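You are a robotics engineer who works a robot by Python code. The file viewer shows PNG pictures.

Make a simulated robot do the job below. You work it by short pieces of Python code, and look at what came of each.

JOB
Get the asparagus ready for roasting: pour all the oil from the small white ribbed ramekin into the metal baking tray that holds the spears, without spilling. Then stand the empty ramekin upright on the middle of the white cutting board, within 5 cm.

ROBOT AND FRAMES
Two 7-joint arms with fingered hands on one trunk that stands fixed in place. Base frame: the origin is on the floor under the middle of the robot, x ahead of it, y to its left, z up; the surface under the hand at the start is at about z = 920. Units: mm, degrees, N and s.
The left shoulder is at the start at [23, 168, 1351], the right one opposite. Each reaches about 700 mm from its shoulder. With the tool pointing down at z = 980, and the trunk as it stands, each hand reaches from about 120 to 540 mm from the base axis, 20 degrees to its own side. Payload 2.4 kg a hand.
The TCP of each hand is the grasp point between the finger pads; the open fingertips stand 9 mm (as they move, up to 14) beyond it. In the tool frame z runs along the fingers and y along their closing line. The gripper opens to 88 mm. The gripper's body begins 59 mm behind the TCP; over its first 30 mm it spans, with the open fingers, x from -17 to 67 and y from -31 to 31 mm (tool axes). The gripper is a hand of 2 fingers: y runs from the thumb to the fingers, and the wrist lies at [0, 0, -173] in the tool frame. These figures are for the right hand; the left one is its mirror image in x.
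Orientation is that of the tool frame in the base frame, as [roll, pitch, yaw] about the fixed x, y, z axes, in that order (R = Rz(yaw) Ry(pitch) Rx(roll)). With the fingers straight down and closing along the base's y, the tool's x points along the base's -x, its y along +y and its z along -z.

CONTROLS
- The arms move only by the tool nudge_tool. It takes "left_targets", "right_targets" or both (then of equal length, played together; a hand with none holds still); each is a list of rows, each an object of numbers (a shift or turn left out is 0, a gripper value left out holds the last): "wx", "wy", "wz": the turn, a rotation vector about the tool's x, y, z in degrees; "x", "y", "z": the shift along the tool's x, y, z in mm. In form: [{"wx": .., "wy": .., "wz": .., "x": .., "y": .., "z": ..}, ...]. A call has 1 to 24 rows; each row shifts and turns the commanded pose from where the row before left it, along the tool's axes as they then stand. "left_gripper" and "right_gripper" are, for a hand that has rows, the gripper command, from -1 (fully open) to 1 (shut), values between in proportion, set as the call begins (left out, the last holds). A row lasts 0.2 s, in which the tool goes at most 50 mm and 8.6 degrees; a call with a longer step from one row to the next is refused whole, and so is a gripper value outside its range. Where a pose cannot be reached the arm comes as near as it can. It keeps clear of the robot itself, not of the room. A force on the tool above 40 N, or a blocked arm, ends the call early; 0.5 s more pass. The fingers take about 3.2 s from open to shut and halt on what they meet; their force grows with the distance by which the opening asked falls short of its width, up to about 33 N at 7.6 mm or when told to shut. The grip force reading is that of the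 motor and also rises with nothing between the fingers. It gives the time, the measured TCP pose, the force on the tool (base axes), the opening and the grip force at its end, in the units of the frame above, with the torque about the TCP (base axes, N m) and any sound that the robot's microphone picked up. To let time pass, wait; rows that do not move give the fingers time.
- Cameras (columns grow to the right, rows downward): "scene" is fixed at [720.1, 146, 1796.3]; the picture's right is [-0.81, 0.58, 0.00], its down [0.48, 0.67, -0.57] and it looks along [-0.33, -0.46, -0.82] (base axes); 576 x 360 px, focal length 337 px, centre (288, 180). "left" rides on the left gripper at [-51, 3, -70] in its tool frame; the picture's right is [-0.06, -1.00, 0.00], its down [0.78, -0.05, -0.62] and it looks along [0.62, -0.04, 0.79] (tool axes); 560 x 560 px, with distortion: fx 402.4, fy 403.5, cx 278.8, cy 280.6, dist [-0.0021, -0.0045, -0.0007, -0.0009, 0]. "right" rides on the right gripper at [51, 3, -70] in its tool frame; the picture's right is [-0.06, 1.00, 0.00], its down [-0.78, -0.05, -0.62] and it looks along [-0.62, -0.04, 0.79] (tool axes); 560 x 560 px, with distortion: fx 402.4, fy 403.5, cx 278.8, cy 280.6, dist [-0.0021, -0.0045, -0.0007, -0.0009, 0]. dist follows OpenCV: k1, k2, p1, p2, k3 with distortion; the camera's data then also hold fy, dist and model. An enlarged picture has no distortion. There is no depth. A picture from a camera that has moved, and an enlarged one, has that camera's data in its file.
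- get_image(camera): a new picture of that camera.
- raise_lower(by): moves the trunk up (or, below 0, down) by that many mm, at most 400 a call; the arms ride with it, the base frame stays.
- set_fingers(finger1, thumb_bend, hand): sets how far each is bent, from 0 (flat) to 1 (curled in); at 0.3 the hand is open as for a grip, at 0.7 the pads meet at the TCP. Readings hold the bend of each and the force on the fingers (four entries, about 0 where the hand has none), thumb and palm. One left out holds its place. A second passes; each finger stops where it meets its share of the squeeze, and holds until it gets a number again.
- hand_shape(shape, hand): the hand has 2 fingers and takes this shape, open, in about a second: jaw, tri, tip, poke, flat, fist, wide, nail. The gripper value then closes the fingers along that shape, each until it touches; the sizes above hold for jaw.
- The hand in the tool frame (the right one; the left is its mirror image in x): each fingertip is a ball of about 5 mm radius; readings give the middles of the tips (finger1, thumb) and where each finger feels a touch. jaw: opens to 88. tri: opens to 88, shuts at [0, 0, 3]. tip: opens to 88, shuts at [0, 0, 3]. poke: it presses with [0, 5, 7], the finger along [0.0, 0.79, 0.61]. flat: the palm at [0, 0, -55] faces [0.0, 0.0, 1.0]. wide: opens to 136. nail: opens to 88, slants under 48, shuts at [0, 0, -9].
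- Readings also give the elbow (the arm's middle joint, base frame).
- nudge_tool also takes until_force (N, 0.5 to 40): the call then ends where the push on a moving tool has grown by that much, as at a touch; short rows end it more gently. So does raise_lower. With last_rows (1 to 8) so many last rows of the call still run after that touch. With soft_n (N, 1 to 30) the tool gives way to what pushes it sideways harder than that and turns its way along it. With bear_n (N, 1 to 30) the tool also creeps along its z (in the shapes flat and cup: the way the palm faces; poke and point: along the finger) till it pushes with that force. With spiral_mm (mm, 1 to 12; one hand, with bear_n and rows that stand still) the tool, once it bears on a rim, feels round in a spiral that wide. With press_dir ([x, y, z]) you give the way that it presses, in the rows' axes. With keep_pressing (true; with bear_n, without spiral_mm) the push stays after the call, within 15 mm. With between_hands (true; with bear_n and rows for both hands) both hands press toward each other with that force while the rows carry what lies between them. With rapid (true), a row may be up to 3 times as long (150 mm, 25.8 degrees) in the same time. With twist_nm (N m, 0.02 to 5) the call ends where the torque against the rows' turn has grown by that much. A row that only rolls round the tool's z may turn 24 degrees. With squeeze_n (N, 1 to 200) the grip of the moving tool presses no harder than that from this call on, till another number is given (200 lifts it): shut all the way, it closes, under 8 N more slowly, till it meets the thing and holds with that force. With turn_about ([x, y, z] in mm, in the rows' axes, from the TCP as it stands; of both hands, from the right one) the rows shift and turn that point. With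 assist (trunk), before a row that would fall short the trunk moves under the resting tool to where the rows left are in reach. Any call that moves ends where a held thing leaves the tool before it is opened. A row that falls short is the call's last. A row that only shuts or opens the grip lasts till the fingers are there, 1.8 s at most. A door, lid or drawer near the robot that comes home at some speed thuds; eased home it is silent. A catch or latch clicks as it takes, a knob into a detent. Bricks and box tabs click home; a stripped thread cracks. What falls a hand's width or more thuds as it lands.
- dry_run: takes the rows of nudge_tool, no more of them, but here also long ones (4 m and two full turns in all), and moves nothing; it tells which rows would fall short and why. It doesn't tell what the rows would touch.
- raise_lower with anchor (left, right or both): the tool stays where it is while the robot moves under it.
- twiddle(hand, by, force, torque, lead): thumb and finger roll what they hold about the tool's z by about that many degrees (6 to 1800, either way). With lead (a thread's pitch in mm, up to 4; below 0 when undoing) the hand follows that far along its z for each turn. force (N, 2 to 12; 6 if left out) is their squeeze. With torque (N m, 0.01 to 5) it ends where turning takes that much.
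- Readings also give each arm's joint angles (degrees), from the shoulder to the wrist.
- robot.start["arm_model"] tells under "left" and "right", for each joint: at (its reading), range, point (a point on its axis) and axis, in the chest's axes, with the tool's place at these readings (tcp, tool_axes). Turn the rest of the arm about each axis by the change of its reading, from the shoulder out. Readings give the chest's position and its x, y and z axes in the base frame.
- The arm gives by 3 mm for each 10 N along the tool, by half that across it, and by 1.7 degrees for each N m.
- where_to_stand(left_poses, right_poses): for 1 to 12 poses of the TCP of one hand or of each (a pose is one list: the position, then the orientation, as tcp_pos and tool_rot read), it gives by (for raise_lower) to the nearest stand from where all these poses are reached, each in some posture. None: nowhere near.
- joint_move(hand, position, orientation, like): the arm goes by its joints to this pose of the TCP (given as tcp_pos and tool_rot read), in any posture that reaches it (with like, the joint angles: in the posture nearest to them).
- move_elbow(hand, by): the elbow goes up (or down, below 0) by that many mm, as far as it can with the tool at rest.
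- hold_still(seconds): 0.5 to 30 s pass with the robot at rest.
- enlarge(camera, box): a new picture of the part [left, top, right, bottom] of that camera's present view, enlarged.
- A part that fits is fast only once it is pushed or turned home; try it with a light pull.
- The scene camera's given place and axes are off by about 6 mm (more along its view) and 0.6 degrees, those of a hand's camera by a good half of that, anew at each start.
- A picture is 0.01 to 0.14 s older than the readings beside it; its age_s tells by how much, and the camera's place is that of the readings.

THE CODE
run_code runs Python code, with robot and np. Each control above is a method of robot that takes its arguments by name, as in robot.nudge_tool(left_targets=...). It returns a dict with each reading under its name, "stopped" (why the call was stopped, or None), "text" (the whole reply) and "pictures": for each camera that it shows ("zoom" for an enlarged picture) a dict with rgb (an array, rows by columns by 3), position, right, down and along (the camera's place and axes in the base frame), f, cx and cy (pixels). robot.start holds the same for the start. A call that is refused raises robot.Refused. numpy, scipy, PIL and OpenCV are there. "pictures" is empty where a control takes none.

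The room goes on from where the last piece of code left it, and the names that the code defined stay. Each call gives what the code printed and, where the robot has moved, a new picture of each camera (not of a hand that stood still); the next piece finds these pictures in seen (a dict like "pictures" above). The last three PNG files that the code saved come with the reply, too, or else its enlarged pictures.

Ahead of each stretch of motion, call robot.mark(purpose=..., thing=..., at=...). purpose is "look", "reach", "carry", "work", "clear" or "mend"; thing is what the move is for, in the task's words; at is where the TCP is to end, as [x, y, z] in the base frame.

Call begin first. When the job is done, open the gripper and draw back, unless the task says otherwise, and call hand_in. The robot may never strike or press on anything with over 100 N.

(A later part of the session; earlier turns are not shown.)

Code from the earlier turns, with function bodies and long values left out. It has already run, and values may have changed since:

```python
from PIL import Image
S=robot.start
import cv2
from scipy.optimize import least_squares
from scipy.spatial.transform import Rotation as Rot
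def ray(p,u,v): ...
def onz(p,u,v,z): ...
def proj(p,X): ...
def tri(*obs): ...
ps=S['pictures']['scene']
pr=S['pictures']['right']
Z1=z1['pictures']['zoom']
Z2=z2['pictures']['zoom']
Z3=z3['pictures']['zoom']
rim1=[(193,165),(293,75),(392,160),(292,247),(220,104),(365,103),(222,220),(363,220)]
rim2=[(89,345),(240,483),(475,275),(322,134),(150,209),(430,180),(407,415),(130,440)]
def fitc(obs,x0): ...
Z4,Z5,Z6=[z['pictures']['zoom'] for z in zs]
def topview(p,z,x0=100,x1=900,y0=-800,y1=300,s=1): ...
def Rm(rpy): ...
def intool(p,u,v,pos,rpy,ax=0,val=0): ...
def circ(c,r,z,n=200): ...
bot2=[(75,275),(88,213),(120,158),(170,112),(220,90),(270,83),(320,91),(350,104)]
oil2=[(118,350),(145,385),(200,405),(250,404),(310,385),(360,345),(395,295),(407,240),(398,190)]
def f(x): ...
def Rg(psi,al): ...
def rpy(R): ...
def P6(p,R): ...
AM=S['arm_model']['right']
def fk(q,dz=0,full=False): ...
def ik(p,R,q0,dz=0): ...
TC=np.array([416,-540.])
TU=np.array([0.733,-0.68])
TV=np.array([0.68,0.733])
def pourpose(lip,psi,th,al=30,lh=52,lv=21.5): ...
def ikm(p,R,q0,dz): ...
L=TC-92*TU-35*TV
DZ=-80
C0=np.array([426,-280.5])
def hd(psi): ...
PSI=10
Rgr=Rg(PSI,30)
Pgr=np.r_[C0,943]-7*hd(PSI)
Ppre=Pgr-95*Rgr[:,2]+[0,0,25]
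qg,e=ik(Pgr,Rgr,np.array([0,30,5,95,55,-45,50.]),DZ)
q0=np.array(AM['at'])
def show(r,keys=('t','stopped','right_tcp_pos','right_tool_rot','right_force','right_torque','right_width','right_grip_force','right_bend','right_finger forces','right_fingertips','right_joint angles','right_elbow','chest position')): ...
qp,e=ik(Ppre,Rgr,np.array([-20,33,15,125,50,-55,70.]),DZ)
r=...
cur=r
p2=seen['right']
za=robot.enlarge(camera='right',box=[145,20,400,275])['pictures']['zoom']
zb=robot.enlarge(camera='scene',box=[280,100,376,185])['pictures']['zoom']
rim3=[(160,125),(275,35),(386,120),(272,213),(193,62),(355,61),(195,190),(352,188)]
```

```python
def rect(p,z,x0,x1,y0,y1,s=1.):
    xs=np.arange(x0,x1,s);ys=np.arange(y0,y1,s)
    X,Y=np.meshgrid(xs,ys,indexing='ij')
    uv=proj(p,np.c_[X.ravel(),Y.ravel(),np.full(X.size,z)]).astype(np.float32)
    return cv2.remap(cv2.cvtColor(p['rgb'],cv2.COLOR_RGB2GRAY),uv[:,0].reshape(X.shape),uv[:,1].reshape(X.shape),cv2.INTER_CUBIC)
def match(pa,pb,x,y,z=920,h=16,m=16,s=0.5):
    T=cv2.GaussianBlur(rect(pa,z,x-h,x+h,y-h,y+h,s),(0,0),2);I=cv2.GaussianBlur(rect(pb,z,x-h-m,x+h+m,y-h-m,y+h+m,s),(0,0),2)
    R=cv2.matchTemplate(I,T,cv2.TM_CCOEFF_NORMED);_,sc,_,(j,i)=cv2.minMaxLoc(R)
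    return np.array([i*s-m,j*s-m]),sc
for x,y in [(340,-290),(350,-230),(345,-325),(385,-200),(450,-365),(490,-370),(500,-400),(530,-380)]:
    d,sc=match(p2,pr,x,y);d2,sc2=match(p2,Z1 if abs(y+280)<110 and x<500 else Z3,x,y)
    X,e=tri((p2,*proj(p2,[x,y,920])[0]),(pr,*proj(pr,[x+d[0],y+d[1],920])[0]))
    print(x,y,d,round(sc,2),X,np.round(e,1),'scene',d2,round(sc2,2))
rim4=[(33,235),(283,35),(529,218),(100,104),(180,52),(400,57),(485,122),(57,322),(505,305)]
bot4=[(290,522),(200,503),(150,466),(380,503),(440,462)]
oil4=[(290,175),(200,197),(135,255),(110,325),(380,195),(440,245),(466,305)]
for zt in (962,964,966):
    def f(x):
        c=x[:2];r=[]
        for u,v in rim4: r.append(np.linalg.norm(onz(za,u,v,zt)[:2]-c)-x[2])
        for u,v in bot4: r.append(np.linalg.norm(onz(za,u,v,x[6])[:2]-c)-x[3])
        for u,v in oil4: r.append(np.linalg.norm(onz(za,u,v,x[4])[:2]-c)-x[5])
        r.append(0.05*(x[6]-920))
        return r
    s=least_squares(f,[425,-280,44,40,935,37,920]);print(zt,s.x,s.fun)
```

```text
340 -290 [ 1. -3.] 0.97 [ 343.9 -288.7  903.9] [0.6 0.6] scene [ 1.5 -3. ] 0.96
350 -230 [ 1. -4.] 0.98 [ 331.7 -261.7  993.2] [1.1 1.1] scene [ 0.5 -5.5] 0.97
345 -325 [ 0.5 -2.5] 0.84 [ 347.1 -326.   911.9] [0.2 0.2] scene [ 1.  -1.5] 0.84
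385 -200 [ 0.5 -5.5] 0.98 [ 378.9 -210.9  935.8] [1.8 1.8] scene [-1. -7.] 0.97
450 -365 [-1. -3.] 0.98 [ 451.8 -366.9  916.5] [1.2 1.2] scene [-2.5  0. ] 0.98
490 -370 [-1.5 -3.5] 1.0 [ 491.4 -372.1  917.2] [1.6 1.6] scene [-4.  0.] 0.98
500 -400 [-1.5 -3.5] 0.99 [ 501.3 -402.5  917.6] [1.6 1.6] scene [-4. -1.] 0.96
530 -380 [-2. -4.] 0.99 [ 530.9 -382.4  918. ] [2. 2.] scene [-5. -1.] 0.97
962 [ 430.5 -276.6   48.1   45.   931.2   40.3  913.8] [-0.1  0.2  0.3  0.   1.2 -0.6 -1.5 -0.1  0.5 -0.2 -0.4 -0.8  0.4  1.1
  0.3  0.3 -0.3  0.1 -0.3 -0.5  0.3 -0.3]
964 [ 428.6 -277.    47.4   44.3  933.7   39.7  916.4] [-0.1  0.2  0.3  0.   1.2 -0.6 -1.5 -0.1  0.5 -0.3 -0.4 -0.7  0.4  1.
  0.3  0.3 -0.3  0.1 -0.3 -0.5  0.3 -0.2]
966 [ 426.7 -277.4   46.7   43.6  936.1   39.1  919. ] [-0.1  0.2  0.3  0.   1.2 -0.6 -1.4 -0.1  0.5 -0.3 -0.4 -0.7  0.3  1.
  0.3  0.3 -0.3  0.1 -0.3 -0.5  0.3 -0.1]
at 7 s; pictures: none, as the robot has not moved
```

```python
from scipy.spatial.transform import Slerp
def pose(r): return np.array(r['right_tcp_pos'],float),Rm(r['right_tool_rot'])
def rows_for(start,poses):
    p,R=start;rows=[]
    for P,Q in poses:
        d=R.T@(np.array(P)-p);w=np.degrees(Rot.from_matrix(R.T@Q).as_rotvec())
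        rows.append(dict(x=float(d[0]),y=float(d[1]),z=float(d[2]),wx=float(w[0]),wy=float(w[1]),wz=float(w[2])))
        p,R=np.array(P,float),Q
    return rows
def sm(t): return t*t*(3-2*t)
def bez(cp,t):
    cp=[np.array(c,float) for c in cp]
    while len(cp)>1: cp=[a+(b-a)*t for a,b in zip(cp,cp[1:])]
    return cp[0]
def mx(rows): return max(np.linalg.norm([r['x'],r['y'],r['z']]) for r in rows),max(np.linalg.norm([r['wx'],r['wy'],r['wz']]) for r in rows)
P,R=pose(cur)
im=zb['rgb'].copy()
for x in (-20,-50):
  for y in (-8,8):
    for z in (-62,-100):
        u,v=proj(zb,P+R@[x,y,z])[0];cv2.circle(im,(int(u),int(v)),2,(255,0,0),-1)
Image.fromarray(im).save('box.png')
C0=np.array([426,-279.]);OFF=9
Pgr=np.r_[C0,942]-OFF*hd(PSI)
def lipz(th): return max(958,950+46*np.cos(np.radians(th)))
seq=[(Pgr,Rgr),(Pgr+[0,0,60],Rgr)]+[pourpose([*L,lipz(th)+(20 if th==0 else 0)],20+35*th/120,th,lh=54,lv=24) for th in (0,30,60,90,105,120,125,90,60,30,0)]+[([580,-92,1000],Rgr),([580,-92,952],Rgr)]
print(robot.dry_run(right_targets=rows_for(pose(cur),seq))['text'])
```

```text
right hand would fall short: row 14, 15 (row 14: joint 2, 3 at its end (1 is at the shoulder); short by 372.0 mm and 7.0 degrees; another posture of the arm reaches the last pose; with assist the robot looks for a place from which the rows are in reach)
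right fingertips at the last pose, as now bent (base frame): [[579.0, -165.0, 959.0], [553.0, -21.0, 959.0]]
at 7 s; pictures: scene, box.png
```

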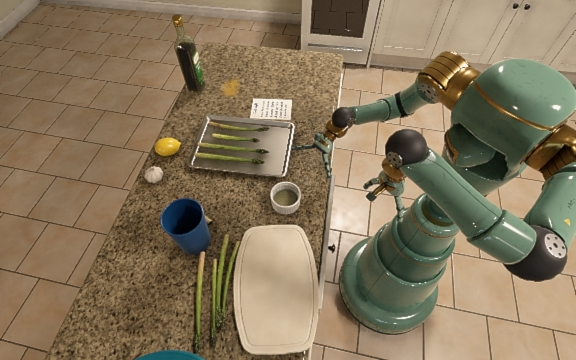

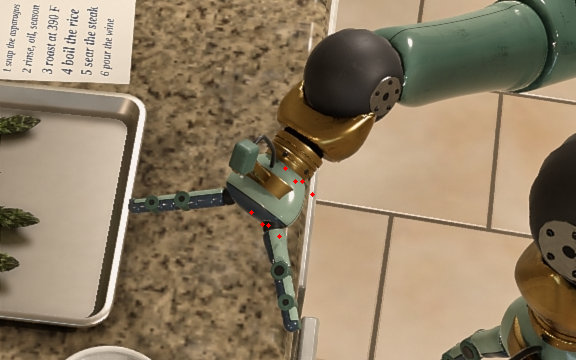

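```python
def trial(L,p0,p1,back,extra=[]):
    seq=[(Pgr,Rgr),(Pgr+[0,0,60],Rgr)]+[pourpose([*L,lipz(th)+(20 if th==0 else 0)],p0+(p1-p0)*th/120,th,lh=54,lv=24) for th in (0,30,60,90,105,122)+back]+extra+[([580,-92,1000],Rgr),([580,-92,952],Rgr)]
    t=robot.dry_run(right_targets=rows_for(pose(cur),seq))['text'].split('\n')[0]
    print(L,p0,p1,back,len(seq),t[:170])
for p0,p1 in ((20,55),(30,45),(25,50)):
    trial(L,p0,p1,(90,60,30,0))
    trial(L,p0,p1,(90,60))
    trial(L,p0,p1,(90,),[([400,-400,1030],Rg(35,75)),([500,-250,1020],Rg(20,35))])
```

```text
[ 324.8 -503.1] 20 55 (90, 60, 30, 0) 14 right hand would fall short: row 13, 14 (row 13: joint 2, 3 at its end (1 is at the shoulder); short by 373.0 mm and 7.0 degrees; another posture of the arm reaches the l
[ 324.8 -503.1] 20 55 (90, 60) 12 every row is in reach
[ 324.8 -503.1] 20 55 (90,) 13 every row is in reach
[ 324.8 -503.1] 30 45 (90, 60, 30, 0) 14 right hand would fall short: row 12, 13, 14 (row 12: joint 5 at its end (1 is at the shoulder); short by 5.0 mm and 21.0 degrees; another posture of the arm reaches the l
[ 324.8 -503.1] 30 45 (90, 60) 12 every row is in reach
[ 324.8 -503.1] 30 45 (90,) 13 every row is in reach
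[ 324.8 -503.1] 25 50 (90, 60, 30, 0) 14 right hand would fall short: row 12, 13, 14 (row 12: joint 3, 5 at its end (1 is at the shoulder); short by 3.0 mm and 8.0 degrees; another posture of the arm reaches the
[ 324.8 -503.1] 25 50 (90, 60) 12 every row is in reach
[ 324.8 -503.1] 25 50 (90,) 13 every row is in reach
at 7 s; pictures: scene
```

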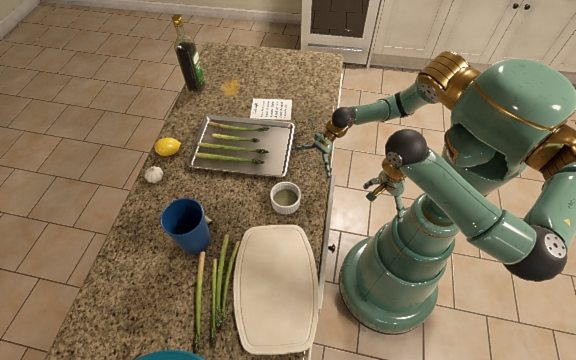

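```python
P,R=pose(cur)
n=10
sl=Slerp([0,1],Rot.from_matrix([R,Rgr]))
path=[(bez([P,Pgr-45*Rgr[:,2]+[0,0,5],Pgr],sm((i+1)/n)),sl((i+1)/n).as_matrix()) for i in range(n)]
rows=rows_for((P,R),path);print(mx(rows))
robot.mark(purpose='reach',thing='small white ribbed ramekin',at=[float(v) for v in Pgr])
cur=robot.nudge_tool(right_targets=rows,right_gripper=-0.62)
show(cur);print(Pgr)
zc=robot.enlarge(camera='scene',box=[250,145,346,225])['pictures']['zoom']
```

```text
(np.float64(16.253285124035433), np.float64(0.02175528087971482))
t 9.1
stopped None
right_tcp_pos [414.3, -281.3, 943.0]
right_tool_rot [180.0, -60.0, 10.2]
right_force [0.7, -0.1, -0.1]
right_torque [0.01, 0.0, 0.01]
right_width 110.8
right_grip_force 0.1
right_bend [0.15, 0.02]
right_finger forces [0.0, 0.0, 0.0, 0.1, 0.1, 0.0]
right_fingertips [[-0.1, 60.5, -3.1], [-0.4, -59.9, -4.9]]
right_joint angles [-7.2, 22.3, 10.8, 103.8, 43.6, -40.3, 67.0]
right_elbow [17.9, -277.7, 1020.0]
chest position [10.7, -2.7, 1272.1]
[ 417.1 -280.6  942. ]
at 9 s; pictures: scene, right, 032_zoom.png
```

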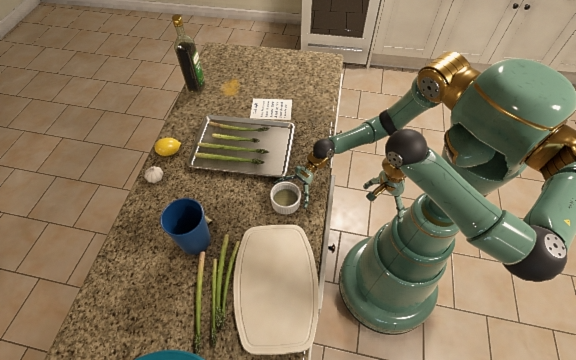

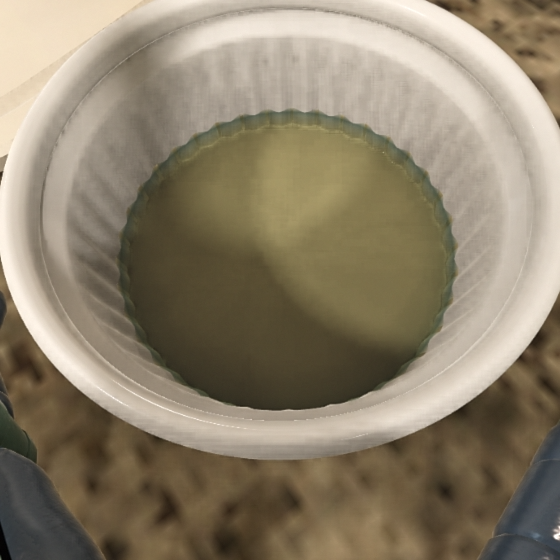

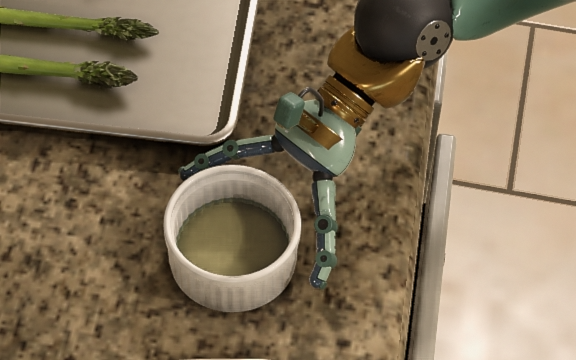

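```python
p3=seen['right']
rim5=[(0,215),(15,305),(75,387),(160,436),(280,460),(400,437),(500,377),(555,305),(555,120),(500,45),(430,2),(135,8),(70,62),(20,130)]
oil5=[(290,110),(200,132),(140,190),(120,260),(140,345),(200,397),(400,372),(443,315),(457,255),(435,185),(375,131)]
print(fitc([(p3,rim5),(za,rim4)],[425,-280,966,45]))
print(fitc([(p3,oil5),(za,oil4)],[425,-280,936,39]))
P,R=pose(cur)
# bundle with mount error
def adj(p,Rt,e):
    q=dict(p);q['position']=np.array(p['position'])+Rt@e[:3]
    dR=Rot.from_rotvec(Rt@np.radians(e[3:])).as_matrix()
    for k in('right','down','along'): q[k]=dR@np.array(p[k])
    return q
R0=Rm(S['right_tool_rot'])
mt=[]
for x,y in [(340,-290),(350,-230),(385,-200),(450,-365),(490,-370),(500,-400),(530,-380)]:
    d,sc=match(p2,pr,x,y);mt.append((proj(p2,[x,y,920])[0],proj(pr,[x+d[0],y+d[1],920])[0]))
def f(x):
    e=x[:6];c=x[6:8];zt,rt,zo,ro,zc_,rb=x[8:];r=[]
    for p,Rt,rim,oil,bot in ((Z2,R0,rim2,oil2,bot2),(za,Rgr,rim4,oil4,bot4),(p3,Rgr,rim5,oil5,[])):
        q=adj(p,Rt,e)
        r+=[np.linalg.norm(onz(q,u,v,zt)[:2]-c)-rt for u,v in rim]+[np.linalg.norm(onz(q,u,v,zo)[:2]-c)-ro for u,v in oil]+[np.linalg.norm(onz(q,u,v,zc_+1)[:2]-c)-rb for u,v in bot]
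    for a_,b_ in mt: r+=list((onz(adj(p2,Rgr,e),*a_,zc_)-onz(adj(pr,R0,e),*b_,zc_))[:2])
    return np.r_[np.array(r)/0.7,e[:3]/3,e[3:]/0.3]
s=least_squares(f,np.r_[np.zeros(6),426,-279,966,45,935,39,919,42]);print(s.x,np.abs(s.fun).max())
EC=s.x[:6]
print('axis ahead',(s.x[6:8]-P[:2])@hd(10)[:2],'lateral',(np.r_[s.x[6:8],P[2]]-P)@R[:,1])
for n_,uv in dict(tb=(324,180),tm=(325,225),td=(324,259),tt=(317,281),fb=(275,144),fm=(230,150),fd=(201,160),ft=(186,171)).items(): print(n_,intool(zc,*uv,P,cur['right_tool_rot'],0,3))
```

```text
(array([ 421.9, -279.6,  970.8,   45. ]), array([-1.3, -0.8, -0.4, -0.3,  0.3,  0.6,  1. ,  1.3,  0.7,  0.7, -0.2,
        0.2, -1.3, -1.2,  1.1,  0.5, -0.9,  1.2,  2. , -0.8, -2.3,  0.7,
       -0.8]))
(array([ 420.2, -279.9,  944.2,   37. ]), array([-0.5, -0.6, -1.1, -1.4, -0.3, -0.1,  0.2,  0.4,  0.9,  0.7,  0. ,
        0.7,  1.3,  1. ,  1.3, -0.5, -1.2, -0.7]))
[   2.2   -2.5    1.4   -0.8   -0.3   -0.1  423.8 -278.6  971.    45.2
  941.    38.7  925.2   42.2] 2.599980916962191
axis ahead 9.857807215517486 lateral -0.9805167642650864
tb [  3.  -23.6 -59.6]
tm [  3.  -42.9 -37.2]
td [  3.  -56.5 -19.7]
tt [  3.  -61.8  -5.9]
fb [  3.   19.2 -58.2]
fm [  3.   42.5 -36.4]
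fd [  3.   55.  -18.9]
ft [ 3.  58.9 -6.7]
at 9 s; pictures: none, as the robot has not moved
```

```python
robot.mark(purpose='reach',thing='small white ribbed ramekin',at=[float(v) for v in P])
cur=robot.nudge_tool(right_targets=[{}],right_gripper=1,squeeze_n=18)
print('\n'.join(l for l in cur['text'].split('\n') if not l.startswith('left')))
zc=robot.enlarge(camera='scene',box=[250,145,346,225])['pictures']['zoom']
```

```text
t: 11.4
right_tcp_pos: [413.8, -281.2, 942.8]
right_tool_rot: [-179.9, -60.0, 10.2]
right_force: [-0.1, -0.2, -0.3]
right_mean force: [0.02, -0.1, -0.09]
right_torque: [0.04, -0.01, 0.0]
right_width: 79.0
right_grip_force: 17.7
right_shape: wide
right_bend: [0.34, 0.36]
right_finger forces: [17.4, 0.0, 0.0, 0.0, 16.8, 0.1]
right_fingertips: [[0.5, 44.8, 3.9], [-0.1, -44.6, 3.5]]
right_touch: [[0.5, 41.9, 1.9], [1.4, -40.9, 4.2]]
right_joint angles: [-7.3, 22.3, 10.8, 103.8, 43.6, -40.3, 67.0]
right_elbow: [15.1, -276.7, 1018.5]
right joints allow a turn about the tool's z of: [130.0, -360.0]
trunk travel left (down, up): [-500.0, 350.0]
chest position: [10.5, -2.7, 1272.1]
chest axes: [[0.9995, 0.0, -0.0326], [0.0, 1.0, 0.0009], [0.0326, -0.0009, 0.9995]]
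at 11 s; pictures: scene, right, 035_zoom.png
```

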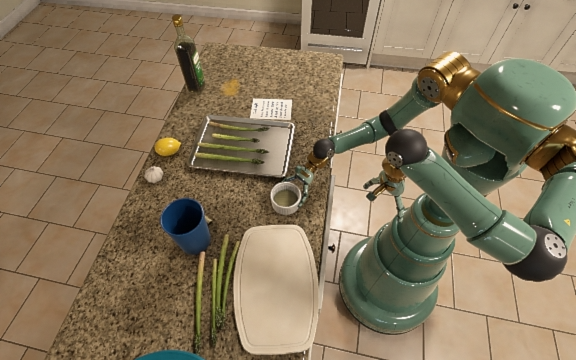

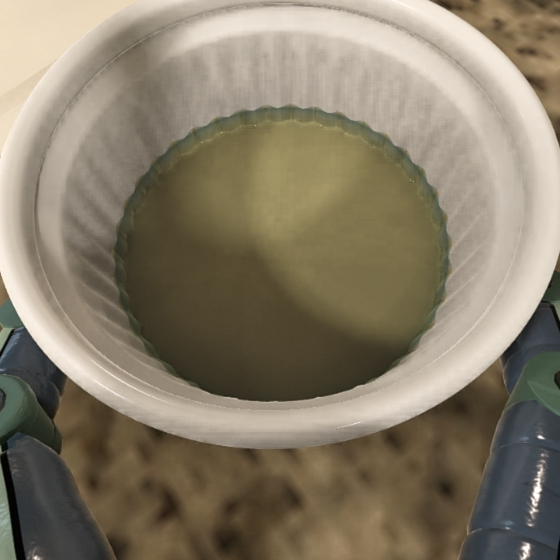

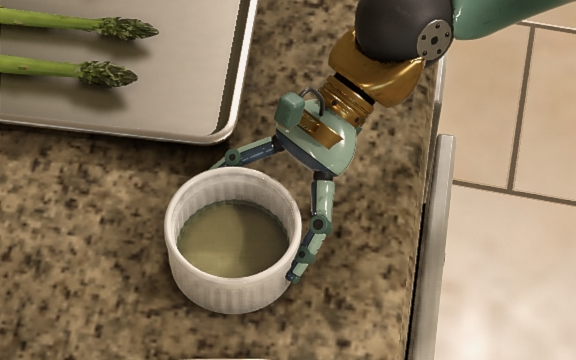

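```python
pg=seen['right']
def brief(r): print(r['stopped']);print('\n'.join(l for l in r['text'].split('\n') if not l.startswith(('left','chest','trunk'))))
P,R=pose(cur);Pg0=P.copy()
Pstart,_=pourpose([*L,1012],20,0,lh=56,lv=26)
robot.mark(purpose='carry',thing='ramekin of oil, to the metal baking tray',at=[float(v) for v in Pstart])
n=5
cur=robot.nudge_tool(right_targets=rows_for((P,R),[(P+[0,0,15*sm((i+1)/n)],R) for i in range(n)]))
brief(cur)
zc=robot.enlarge(camera='scene',box=[250,145,346,225])['pictures']['zoom']
```

```text
None
t: 12.8
right_tcp_pos: [414.3, -279.2, 958.4]
right_tool_rot: [-179.9, -59.8, 10.2]
right_force: [0.3, -0.2, -2.3]
right_torque: [-0.01, 0.06, 0.0]
right_width: 78.2
right_grip_force: 18.3
right_shape: wide
right_bend: [0.34, 0.36]
right_finger forces: [17.4, 0.0, 0.1, 0.1, 16.5, 0.1]
right_fingertips: [[0.5, 44.8, 3.9], [-0.4, -43.0, 3.6]]
right_touch: [[0.8, 41.5, 1.9], [0.2, -40.7, 4.2]]
right_joint angles: [-6.8, 22.6, 11.8, 106.6, 42.4, -43.6, 69.2]
right_elbow: [15.8, -276.2, 1021.8]
right joints allow a turn about the tool's z of: [130.0, -360.0]
at 13 s; pictures: scene, right, 038_zoom.png
```

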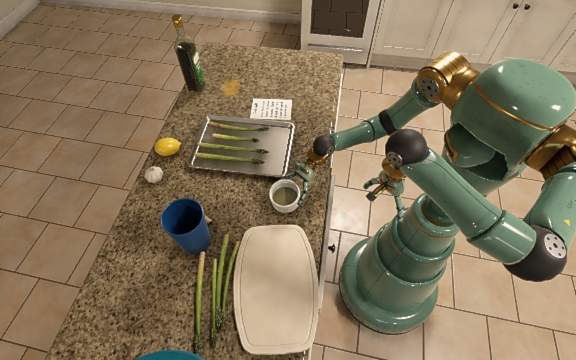

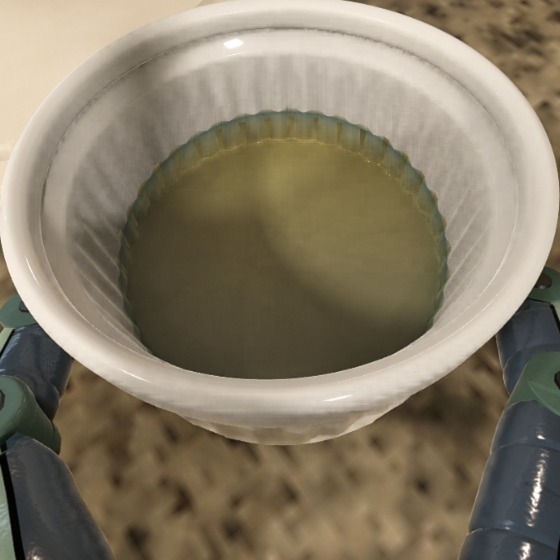

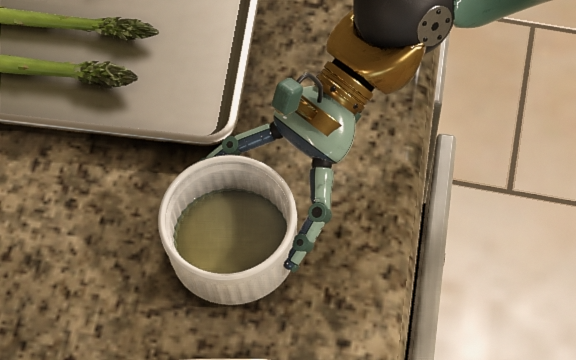

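```python
p4=seen['right']
rim6=[(0,220),(15,290),(70,355),(150,404),(280,428),(400,404),(500,331),(545,268),(559,200),(540,120),(490,57),(420,20),(350,2),(210,3),(130,28),(60,83),(15,150)]
rimg=[(3,283),(60,367),(150,424),(275,449),(400,424),(500,357),(552,275),(556,130),(500,50),(425,3),(140,3),(65,58),(12,135)]
def fittilt(p,rim,P,R,r0=45.2):
    q=adj(p,R,EC)
    def f(x):
        c=P+R@x[:3];n=R@np.array([np.cos(np.radians(x[3])),np.sin(np.radians(x[4])),-np.sin(np.radians(x[3]))]);r=[]
        for u,v in rim:
            o,d=ray(q,u,v);X=o+d*((c-o)@n)/(d@n);r.append(np.linalg.norm(X-c)-r0)
        return r+[0.1*x[4]]
    s=least_squares(f,[30,0,-3,25,0]);return s.x,np.abs(s.fun).max()
print(fittilt(p3,rim5,Pg0,Rgr));print(fittilt(pg,rimg,Pg0,Rgr));print(fittilt(p4,rim6,*pose(cur)))
g=robot.get_image(camera='right');print(g.get('t'),np.abs(g['pictures']['right']['rgb'].astype(int)-p4['rgb']).mean())
```

```text
(array([29.6, -0.1, -5.5, 30.3,  0.4]), np.float64(0.6067119744217919))
(array([30.1, -1.2, -4.6, 29. ,  0.7]), np.float64(0.5719912766664379))
(array([29.5,  1.1,  0.5, 23.8,  0.8]), np.float64(1.0072692304818105))
None 4.588332270408163
at 13 s; pictures: none, as the robot has not moved
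```

```python
cur=robot.hold_still(seconds=1.0);brief(cur)
p5=robot.get_image(camera='right')['pictures']['right']
Image.fromarray(np.hstack([pg['rgb'][:,200:360],p4['rgb'][:,200:360],p5['rgb'][:,200:360]])).resize((960,1120)).save('cmp.png')
```

```text
None
t: 13.8
right_tcp_pos: [415.2, -280.2, 958.3]
right_tool_rot: [-179.8, -59.8, 10.2]
right_force: [0.4, -0.5, -1.9]
right_mean force: [-0.04, 0.04, -2.31]
right_torque: [0.01, 0.02, -0.01]
right_width: 78.2
right_grip_force: 18.3
right_shape: wide
right_bend: [0.34, 0.36]
right_finger forces: [17.4, 0.0, 0.0, 0.1, 16.5, 0.0]
right_fingertips: [[0.5, 44.8, 3.9], [-0.1, -44.1, 4.0]]
right_touch: [[-0.4, 41.9, 3.2], [0.0, -40.5, 3.5]]
right_joint angles: [-6.8, 22.5, 11.7, 106.7, 42.3, -43.6, 69.3]
right_elbow: [17.0, -275.0, 1022.9]
at 14 s; pictures: scene, cmp.png
```

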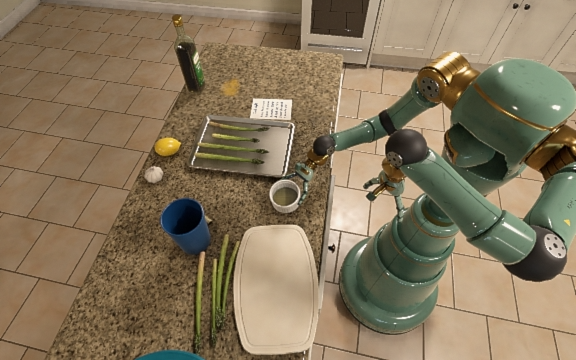

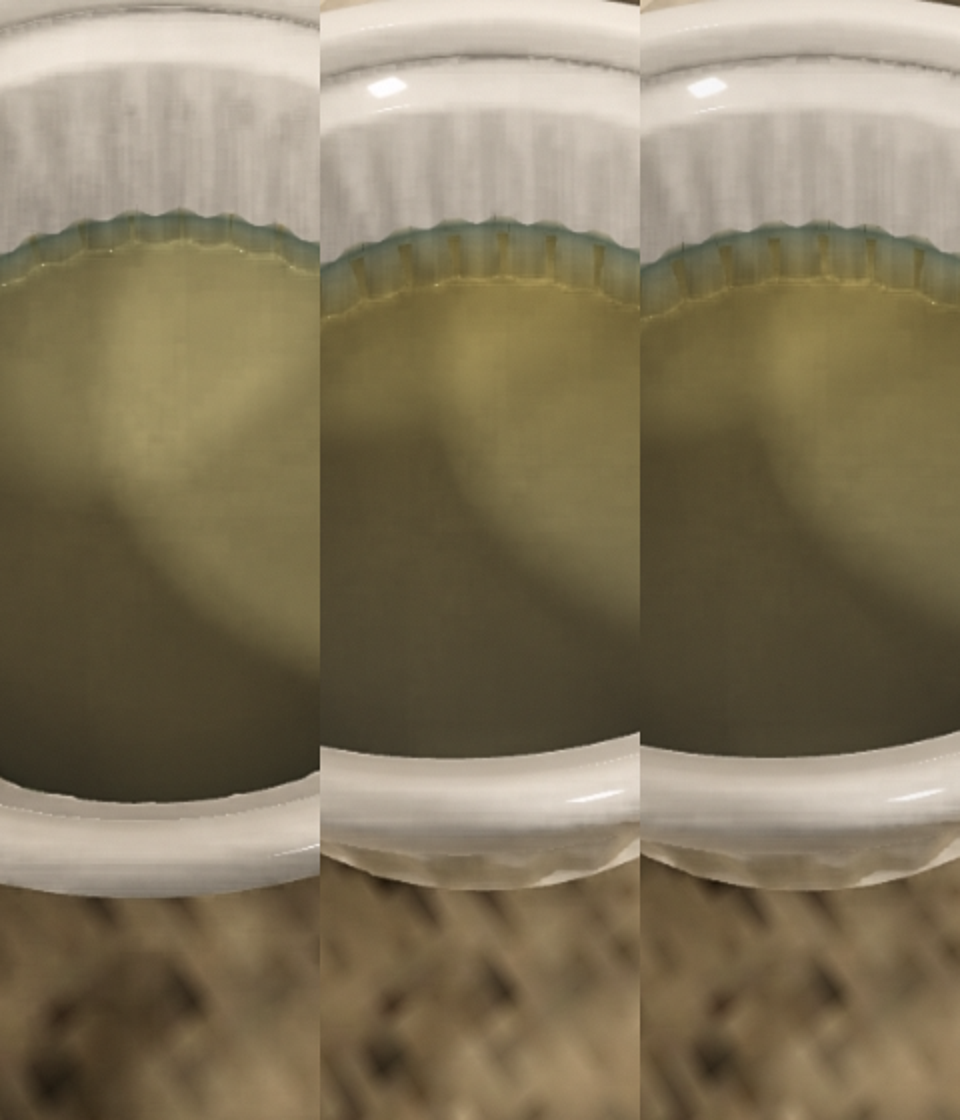

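```python
cur=robot.nudge_tool(right_targets=[{}],right_gripper=1,squeeze_n=28)
brief(cur)
p6=robot.get_image(camera='right')['pictures']['right']
Image.fromarray(np.hstack([p5['rgb'][:,200:360],p6['rgb'][:,200:360]])).resize((640,1120)).save('cmp.png')
```

```text
None
t: 14.4
right_tcp_pos: [415.2, -280.2, 958.3]
right_tool_rot: [-179.8, -59.8, 10.2]
right_force: [0.4, 0.2, -3.6]
right_mean force: [0.29, 0.14, -2.33]
right_torque: [0.01, 0.08, 0.01]
right_width: 76.1
right_grip_force: 27.8
right_shape: wide
right_bend: [0.35, 0.37]
right_finger forces: [25.2, 0.0, 0.0, 0.0, 23.9, 0.0]
right_fingertips: [[0.3, 44.4, 4.3], [0.4, -43.1, 4.4]]
right_touch: [[-0.4, 42.2, 3.2], [0.6, -40.8, 3.7]]
right_joint angles: [-6.8, 22.5, 11.7, 106.7, 42.3, -43.6, 69.3]
right_elbow: [17.0, -275.0, 1022.9]
right joints allow a turn about the tool's z of: [130.0, -360.0]
at 14 s; pictures: scene, cmp.png
```

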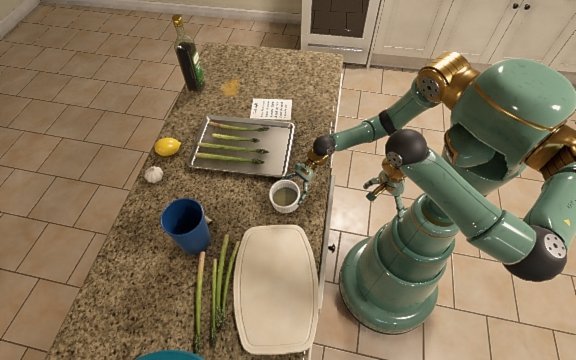

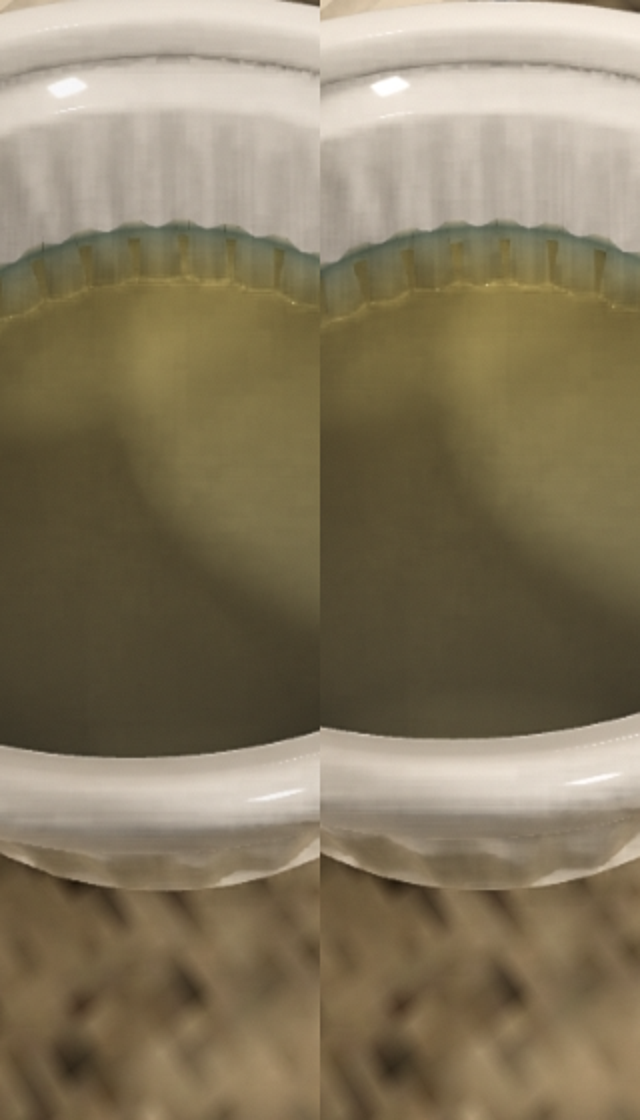

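```python
AL,LH,LV=23,57.5,26
def lipz(th): return max(960,953+46*np.cos(np.radians(th)))
def psi_(th): return 20+35*th/125
def pp(th,dz=0): return pourpose([*L,lipz(th)+dz],psi_(th),th,al=AL,lh=LH,lv=LV)
Ps,Rs=pp(0,14)
P,R=pose(cur)
n=20;path=[]
for i in range(n):
    t=sm((i+1)/n)
    path.append((bez([P,P+[0,0,60],Ps+[45,90,20],Ps],t),Rg(10+10*t,30+(AL-30)*sm(min(1,(i+1)/9)))))
rows=rows_for((P,R),path);print(mx(rows),Ps)
seq=path[4::5]+[pp(th) for th in (20,40,60,80,100,125,90,60)]+[([580,-92,1000],Rg(10,AL)),([580,-92,952],Rg(10,AL))]
t=robot.dry_run(right_targets=rows_for((P,R),seq))['text'];print(t)
if t.startswith('every row'):
    robot.mark(purpose='carry',thing='ramekin of oil, to the metal baking tray',at=[float(v) for v in Ps])
    cur=robot.nudge_tool(right_targets=rows);brief(cur)
    zc=robot.enlarge(camera='scene',box=[190,85,350,185])['pictures']['zoom']
```

```text
(np.float64(27.231969106601476), np.float64(1.273942108450089)) [ 270.7 -522.8  987. ]
every row is in reach
right fingertips at the last pose, as now bent (base frame): [[592.0, -134.0, 950.0], [577.0, -49.0, 950.0]]
None
t: 18.7
right_tcp_pos: [270.1, -522.2, 986.6]
right_tool_rot: [-180.0, -67.0, 19.7]
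right_force: [0.1, -0.2, -1.7]
right_torque: [-0.01, 0.02, 0.0]
right_width: 76.0
right_grip_force: 28.1
right_shape: wide
right_bend: [0.35, 0.37]
right_finger forces: [25.7, 0.0, 0.1, 0.1, 24.3, 0.1]
right_fingertips: [[0.3, 44.4, 4.3], [0.4, -43.1, 4.4]]
right_touch: [[-0.6, 42.1, 4.2], [-0.3, -41.3, 3.9]]
right_joint angles: [-20.6, 44.1, 47.1, 65.0, 113.5, -70.0, 2.8]
right_elbow: [-23.9, -368.9, 1096.7]
right joints allow a turn about the tool's z of: [190.0, -170.0]
at 19 s; pictures: scene, right, 049_zoom.png
```

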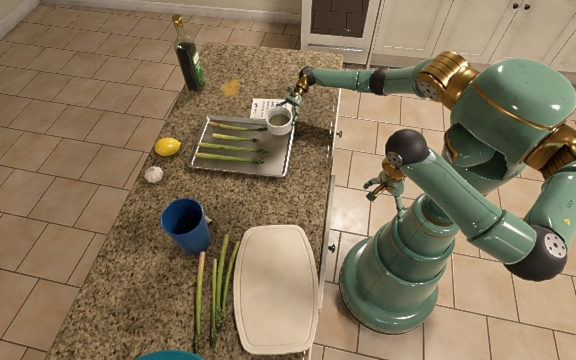

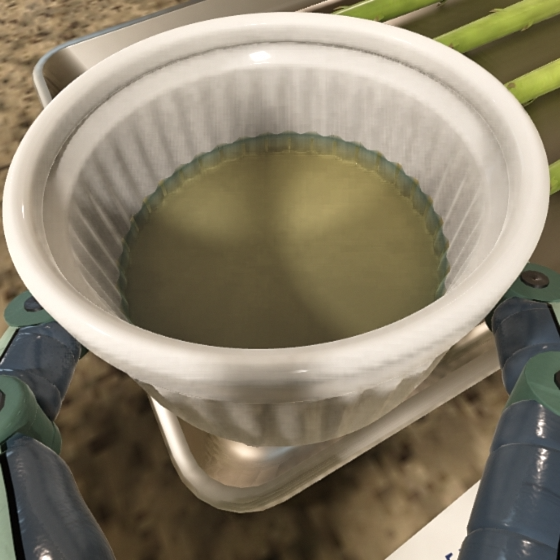

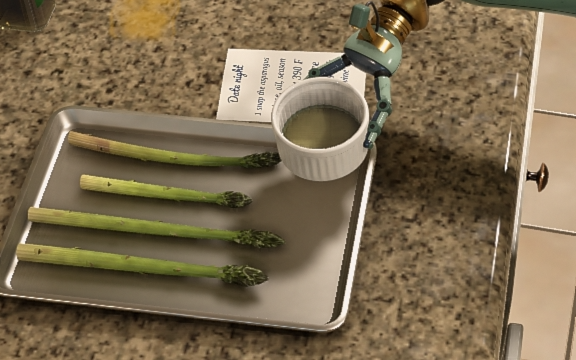

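```python
p7=seen['right']
rim7=[(3,205),(15,150),(55,95),(120,48),(200,20),(280,12),(360,18),(440,41),(500,82),(538,135),(550,190),(538,250),(15,262),(50,315),(495,308)]
x,e=fittilt(p7,rim7,*pose(cur));print(x,e)
P,R=pose(cur)
q=adj(p7,R,EC)
print('corner d',tri((q,225,511),(zc,376,138)),onz(q,225,511,938))
print('corner a',tri((q,33,70),(zc,338,329)),onz(q,33,70,938))
im=zc['rgb'].copy()
for z in (925,):
    u,v=proj(zc,[*L,z])[0];cv2.circle(im,(int(u),int(v)),4,(255,0,0),-1)
c=P+R@x[:3];n_=R@np.array([np.cos(np.radians(x[3])),0,-np.sin(np.radians(x[3]))]);f_=np.cross(n_,R[:,1])
for t in np.linspace(0,6.28,24):
    u,v=proj(zc,c+45*(np.cos(t)*f_+np.sin(t)*R[:,1]))[0];cv2.circle(im,(int(u),int(v)),1,(0,0,255),-1)
print('lip',c+45*f_)
Image.fromarray(im).resize((1152,720)).save('aim.png')
```

```text
[29.9 -0.4  1.1 18.4  1.1] 0.609265730283461
corner d (array([ 219.5, -518.1,  934.3]), [np.float64(0.7105347440983617), np.float64(0.7105347440983752)]) [ 220.3 -519.   938. ]
corner a (array([ 378.5, -350.3,  937. ]), [np.float64(2.62659069163955), np.float64(2.62659069163958)]) [ 375.1 -350.4  938. ]
lip [ 324.1 -502.5 1010.1]
at 19 s; pictures: aim.png
```

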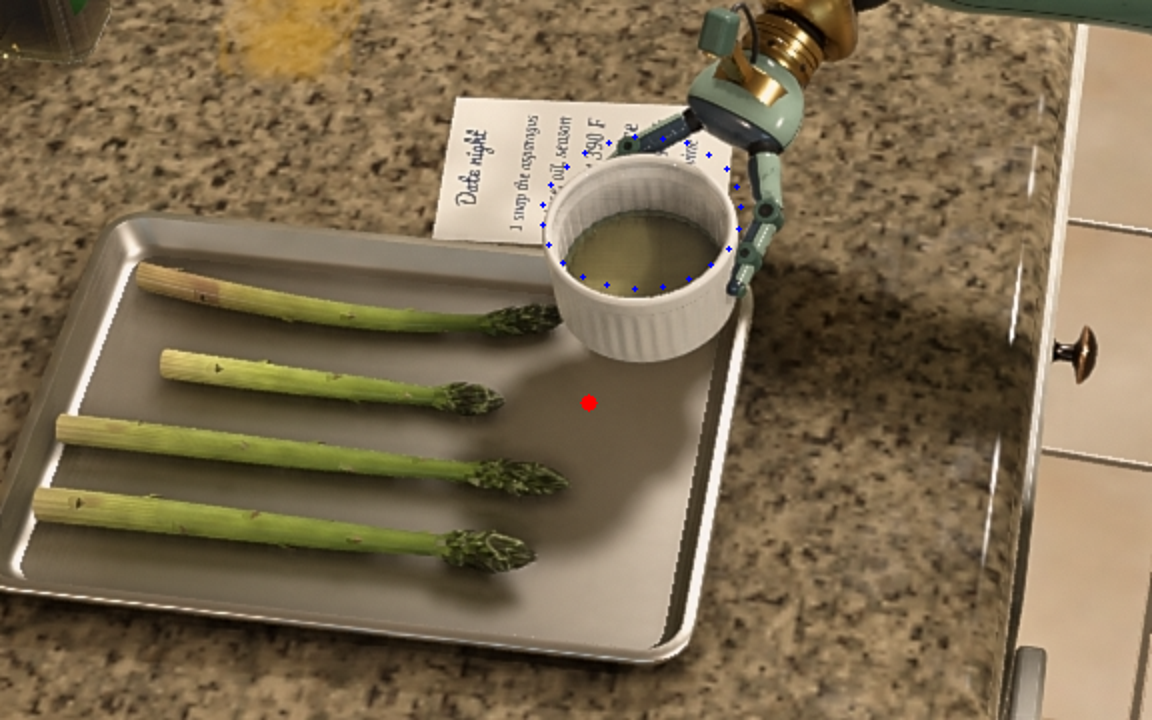

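```python
AL,LH,LV=18.4,55.5,27
L0=L.copy();L1=TC-90*TU-28*TV
def lipz(th): return max(964,956+46*np.cos(np.radians(th)))+8*max(0,1-(th-4.6)/30)
def psi_(th): return 20+35*(th-4.6)/120
def pp(th,dz=0):
    l=L0+(L1-L0)*sm(np.clip((th-4.6)/40,0,1))
    return pourpose([*l,lipz(th)+dz],psi_(th),th,al=AL,lh=LH,lv=LV)
print(pp(4.6)[0],P)
th1=[6,9,13,18,23,28,32,36,39,42,44.5,47,49.5,52,54.5,57,59.5,62,64.5,67,69.5,72]
path=[pp(t) for t in th1];rows=rows_for((P,R),path);print(mx(rows))
seq=[pp(th) for th in (20,40,55,70,85,100,112,125,100,80,60)]+[([580,-92,1000],Rg(10,AL)),([580,-92,952],Rg(10,AL))]
t=robot.dry_run(right_targets=rows_for((P,R),seq))['text'];print(t)
if t.startswith('every row'):
    robot.mark(purpose='work',thing='pour the oil from the ramekin into the metal baking tray',at=[float(v) for v in pp(125)[0]])
    cur=robot.nudge_tool(right_targets=rows);brief(cur);print(path[-1][0])
    zc=robot.enlarge(camera='scene',box=[190,85,350,185])['pictures']['zoom']
```

```text
[ 270.7 -522.8  987.4] [ 270.1 -522.2  986.6]
(np.float64(3.2090005830820574), np.float64(5.208203745701077))
every row is in reach
right fingertips at the last pose, as now bent (base frame): [[591.0, -134.0, 950.0], [576.0, -48.0, 950.0]]
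None
t: 24.1
right_tcp_pos: [299.7, -526.7, 1015.1]
right_tool_rot: [-179.7, 0.3, 39.7]
right_force: [-0.6, -0.1, -1.8]
right_torque: [0.02, -0.02, 0.01]
right_width: 75.9
right_grip_force: 28.2
right_shape: wide
right_bend: [0.35, 0.37]
right_finger forces: [25.5, 0.0, 0.1, 0.0, 23.9, 0.0]
right_fingertips: [[0.3, 44.4, 4.3], [0.4, -43.1, 4.4]]
right_touch: [[0.0, 41.5, 4.3], [0.2, -40.5, 3.6]]
right_joint angles: [-40.1, 103.8, 6.9, 71.7, 113.4, -60.8, 31.8]
right_elbow: [92.3, -427.4, 1301.1]
right joints allow a turn about the tool's z of: [160.0, -200.0]
[ 298.  -526.7 1014.7]
at 24 s; pictures: scene, right, 053_zoom.png
```

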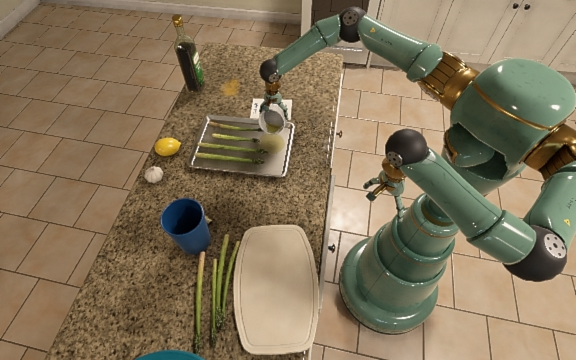

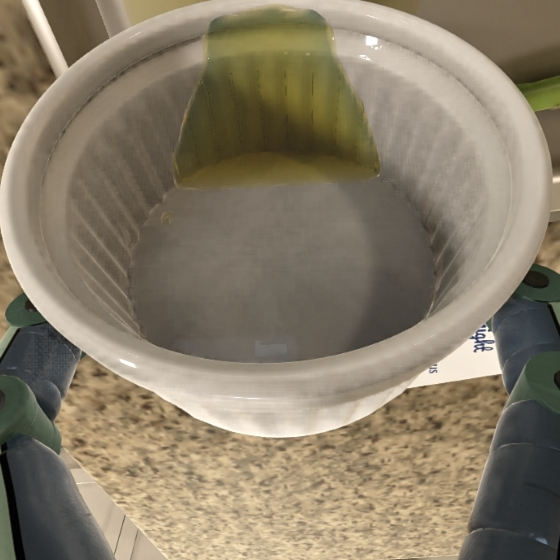

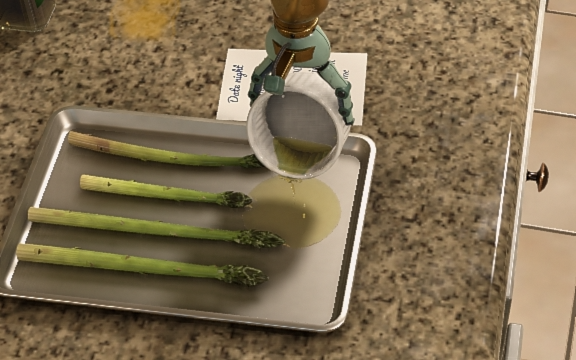

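```python
P,R=pose(cur)
for top in (125,115):
    seq=[pp(th) for th in (78,85,92,100,108,top)]
    print(top,robot.dry_run(right_targets=rows_for((P,R),seq))['text'])
    seq+=[pp(th) for th in (100,80,60)]+[([580,-92,1000],Rg(10,22)),([580,-92,952],Rg(10,22))]
    print(top,robot.dry_run(right_targets=rows_for((P,R),seq))['text'])
```

```text
125 right hand would fall short: row 6 (row 6: joint 1 at its end (1 is at the shoulder); short by 8.0 mm and 7.0 degrees; another posture of the arm reaches the last pose; with assist the robot looks for a place from which the rows are in reach)
right fingertips at the last pose, as now bent (base frame): [[369.0, -518.0, 1022.0], [298.0, -469.0, 1021.0]]
125 right hand would fall short: row 6 (row 6: joint 1 at its end (1 is at the shoulder); short by 8.0 mm and 7.0 degrees; another posture of the arm reaches the last pose; with assist the robot looks for a place from which the rows are in reach)
right fingertips at the last pose, as now bent (base frame): [[589.0, -134.0, 948.0], [574.0, -48.0, 948.0]]
115 every row is in reach
right fingertips at the last pose, as now bent (base frame): [[362.0, -529.0, 1022.0], [293.0, -475.0, 1022.0]]
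115 every row is in reach
right fingertips at the last pose, as now bent (base frame): [[589.0, -134.0, 948.0], [574.0, -48.0, 948.0]]
at 27 s; pictures: scene
```

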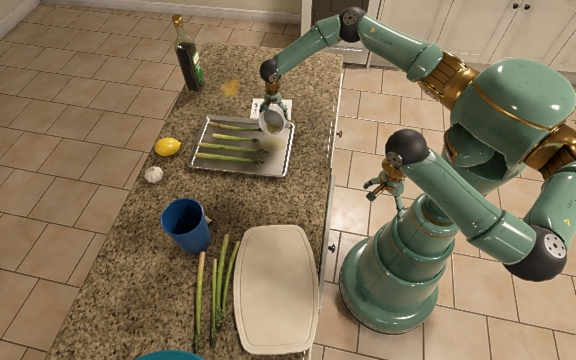

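```python
th2=[73.5,76,78.5,81,84,87,90,93,96,99,102,105,108,111,113.5,115]
path=[pp(t) for t in th2];rows=rows_for(pp(72),path);print(mx(rows))
robot.mark(purpose='work',thing='pour the oil from the ramekin into the metal baking tray',at=[float(v) for v in path[-1][0]])
cur=robot.nudge_tool(right_targets=rows);brief(cur);print(path[-1][0],rpy(path[-1][1]))
cur=robot.hold_still(seconds=3);brief(cur)
zc=robot.enlarge(camera='scene',box=[190,85,350,185])['pictures']['zoom']
```

```text
(np.float64(3.2726274689203145), np.float64(3.124972011761594))
None
t: 31.0
right_tcp_pos: [330.2, -499.6, 1025.6]
right_tool_rot: [179.9, 43.4, 52.0]
right_force: [-0.2, 0.6, -0.8]
right_torque: [0.03, -0.05, 0.01]
right_width: 75.9
right_grip_force: 27.8
right_shape: wide
right_bend: [0.35, 0.37]
right_finger forces: [25.1, 0.1, 0.0, 0.1, 23.6, 0.1]
right_fingertips: [[0.3, 44.4, 4.3], [0.4, -43.1, 4.4]]
right_touch: [[-0.6, 41.6, 4.0], [0.5, -41.0, 3.8]]
right_joint angles: [-65.1, 137.3, 6.0, 71.2, 105.4, -69.4, 50.3]
right_elbow: [222.6, -348.7, 1324.0]
right joints allow a turn about the tool's z of: [120.0, -220.0]
[ 330.4 -500.1 1025.7] [180.   43.4  52.2]
None
t: 34.1
right_tcp_pos: [330.2, -499.6, 1025.6]
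right_tool_rot: [179.9, 43.4, 52.0]
right_force: [0.3, 0.3, -1.3]
right_mean force: [0.05, -0.05, -1.99]
right_torque: [0.04, -0.03, 0.0]
right_width: 75.9
right_grip_force: 28.4
right_shape: wide
right_bend: [0.35, 0.37]
right_finger forces: [25.1, 0.0, 0.0, 0.0, 23.6, 0.0]
right_fingertips: [[0.3, 44.4, 4.3], [0.4, -43.1, 4.4]]
right_touch: [[0.0, 42.0, 4.0], [-0.2, -40.7, 4.4]]
right_joint angles: [-65.1, 137.3, 6.0, 71.3, 105.4, -69.4, 50.4]
right_elbow: [222.6, -348.7, 1324.0]
at 34 s; pictures: scene, right, 062_zoom.png
```

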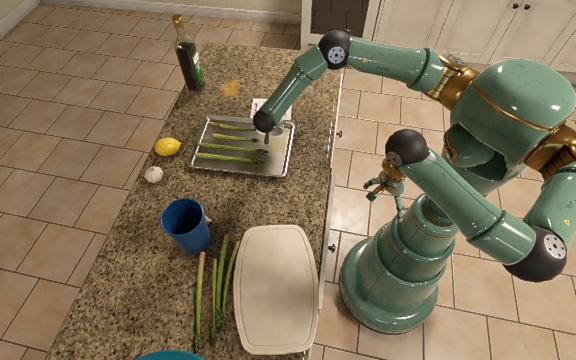

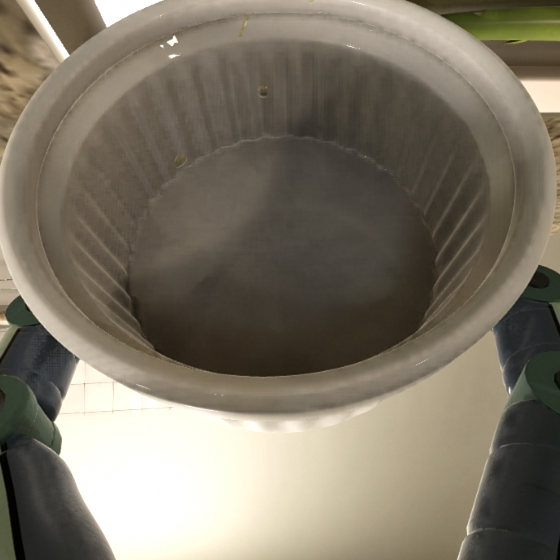

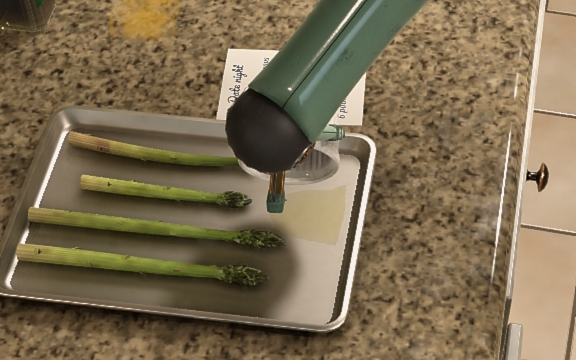

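```python
P,R=pose(cur)
out=[(285,24),(335,24),(352,30),(372,75),(390,130),(398,190),(394,260),(382,320),(372,334),(335,343),(290,347),(230,345),(214,336),(198,290),(186,230),(184,180),(190,120),(205,65),(218,37),(235,28)]
for z in (928,936):
    pts=np.array([onz(Z5,u,v,z)[:2] for u,v in out],np.float32);M=cv2.moments(pts);print(z,M['m10']/M['m00'],M['m01']/M['m00'],cv2.minAreaRect(pts))
print('board corner',tri((adj(p2,Rgr,EC),95,131),(adj(pr,R0,EC),490,176)))
Pb=np.array([579,-90,975.]);Rb=Rg(10,22)
def ret(thend):
    ths=[115+(thend-115)*sm((i+1)/14) for i in range(14)]
    a=[pp(t,10*(115-t)/(115-thend)) for t in ths]
    p0=a[-1][0];b=[]
    for i in range(24):
        t=sm((i+1)/24);w=sm(min(1,(i+1)/16))
        b.append((bez([p0,p0+[90,130,10],Pb+[-35,-55,55],Pb],t),Rg(psi_(thend)+(10-psi_(thend))*t,AL+thend+(22-AL-thend)*w)))
    return a,b
for te in (60,45,30):
    a_,b_=ret(te)
    print(te,mx(rows_for((P,R),a_+b_)),robot.dry_run(right_targets=rows_for((P,R),a_[1::2]+b_[1::2]+[(Pb-[0,0,28],Rb)]))['text'].split('\n')[0])
```

```text
928 587.1098591989805 -94.7921091166242 ((587.2985229492188, -95.236572265625), (333.2370910644531, 218.84033203125), 59.206546783447266)
936 588.3351466418954 -92.5736020029111 ((588.5220947265625, -93.01396179199219), (330.1667785644531, 216.8240509033203), 59.20655822753906)
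board corner (array([ 442.5, -176.6,  930.4]), [np.float64(1.4905557437605208), np.float64(1.4905557437605035)])
60 (np.float64(39.276141286885625), np.float64(6.096427226879959)) every row is in reach
45 (np.float64(39.72588065735525), np.float64(7.758925169843246)) every row is in reach
30 (np.float64(39.97515909313155), np.float64(9.421304942053593)) every row is in reach
at 34 s; pictures: scene
```

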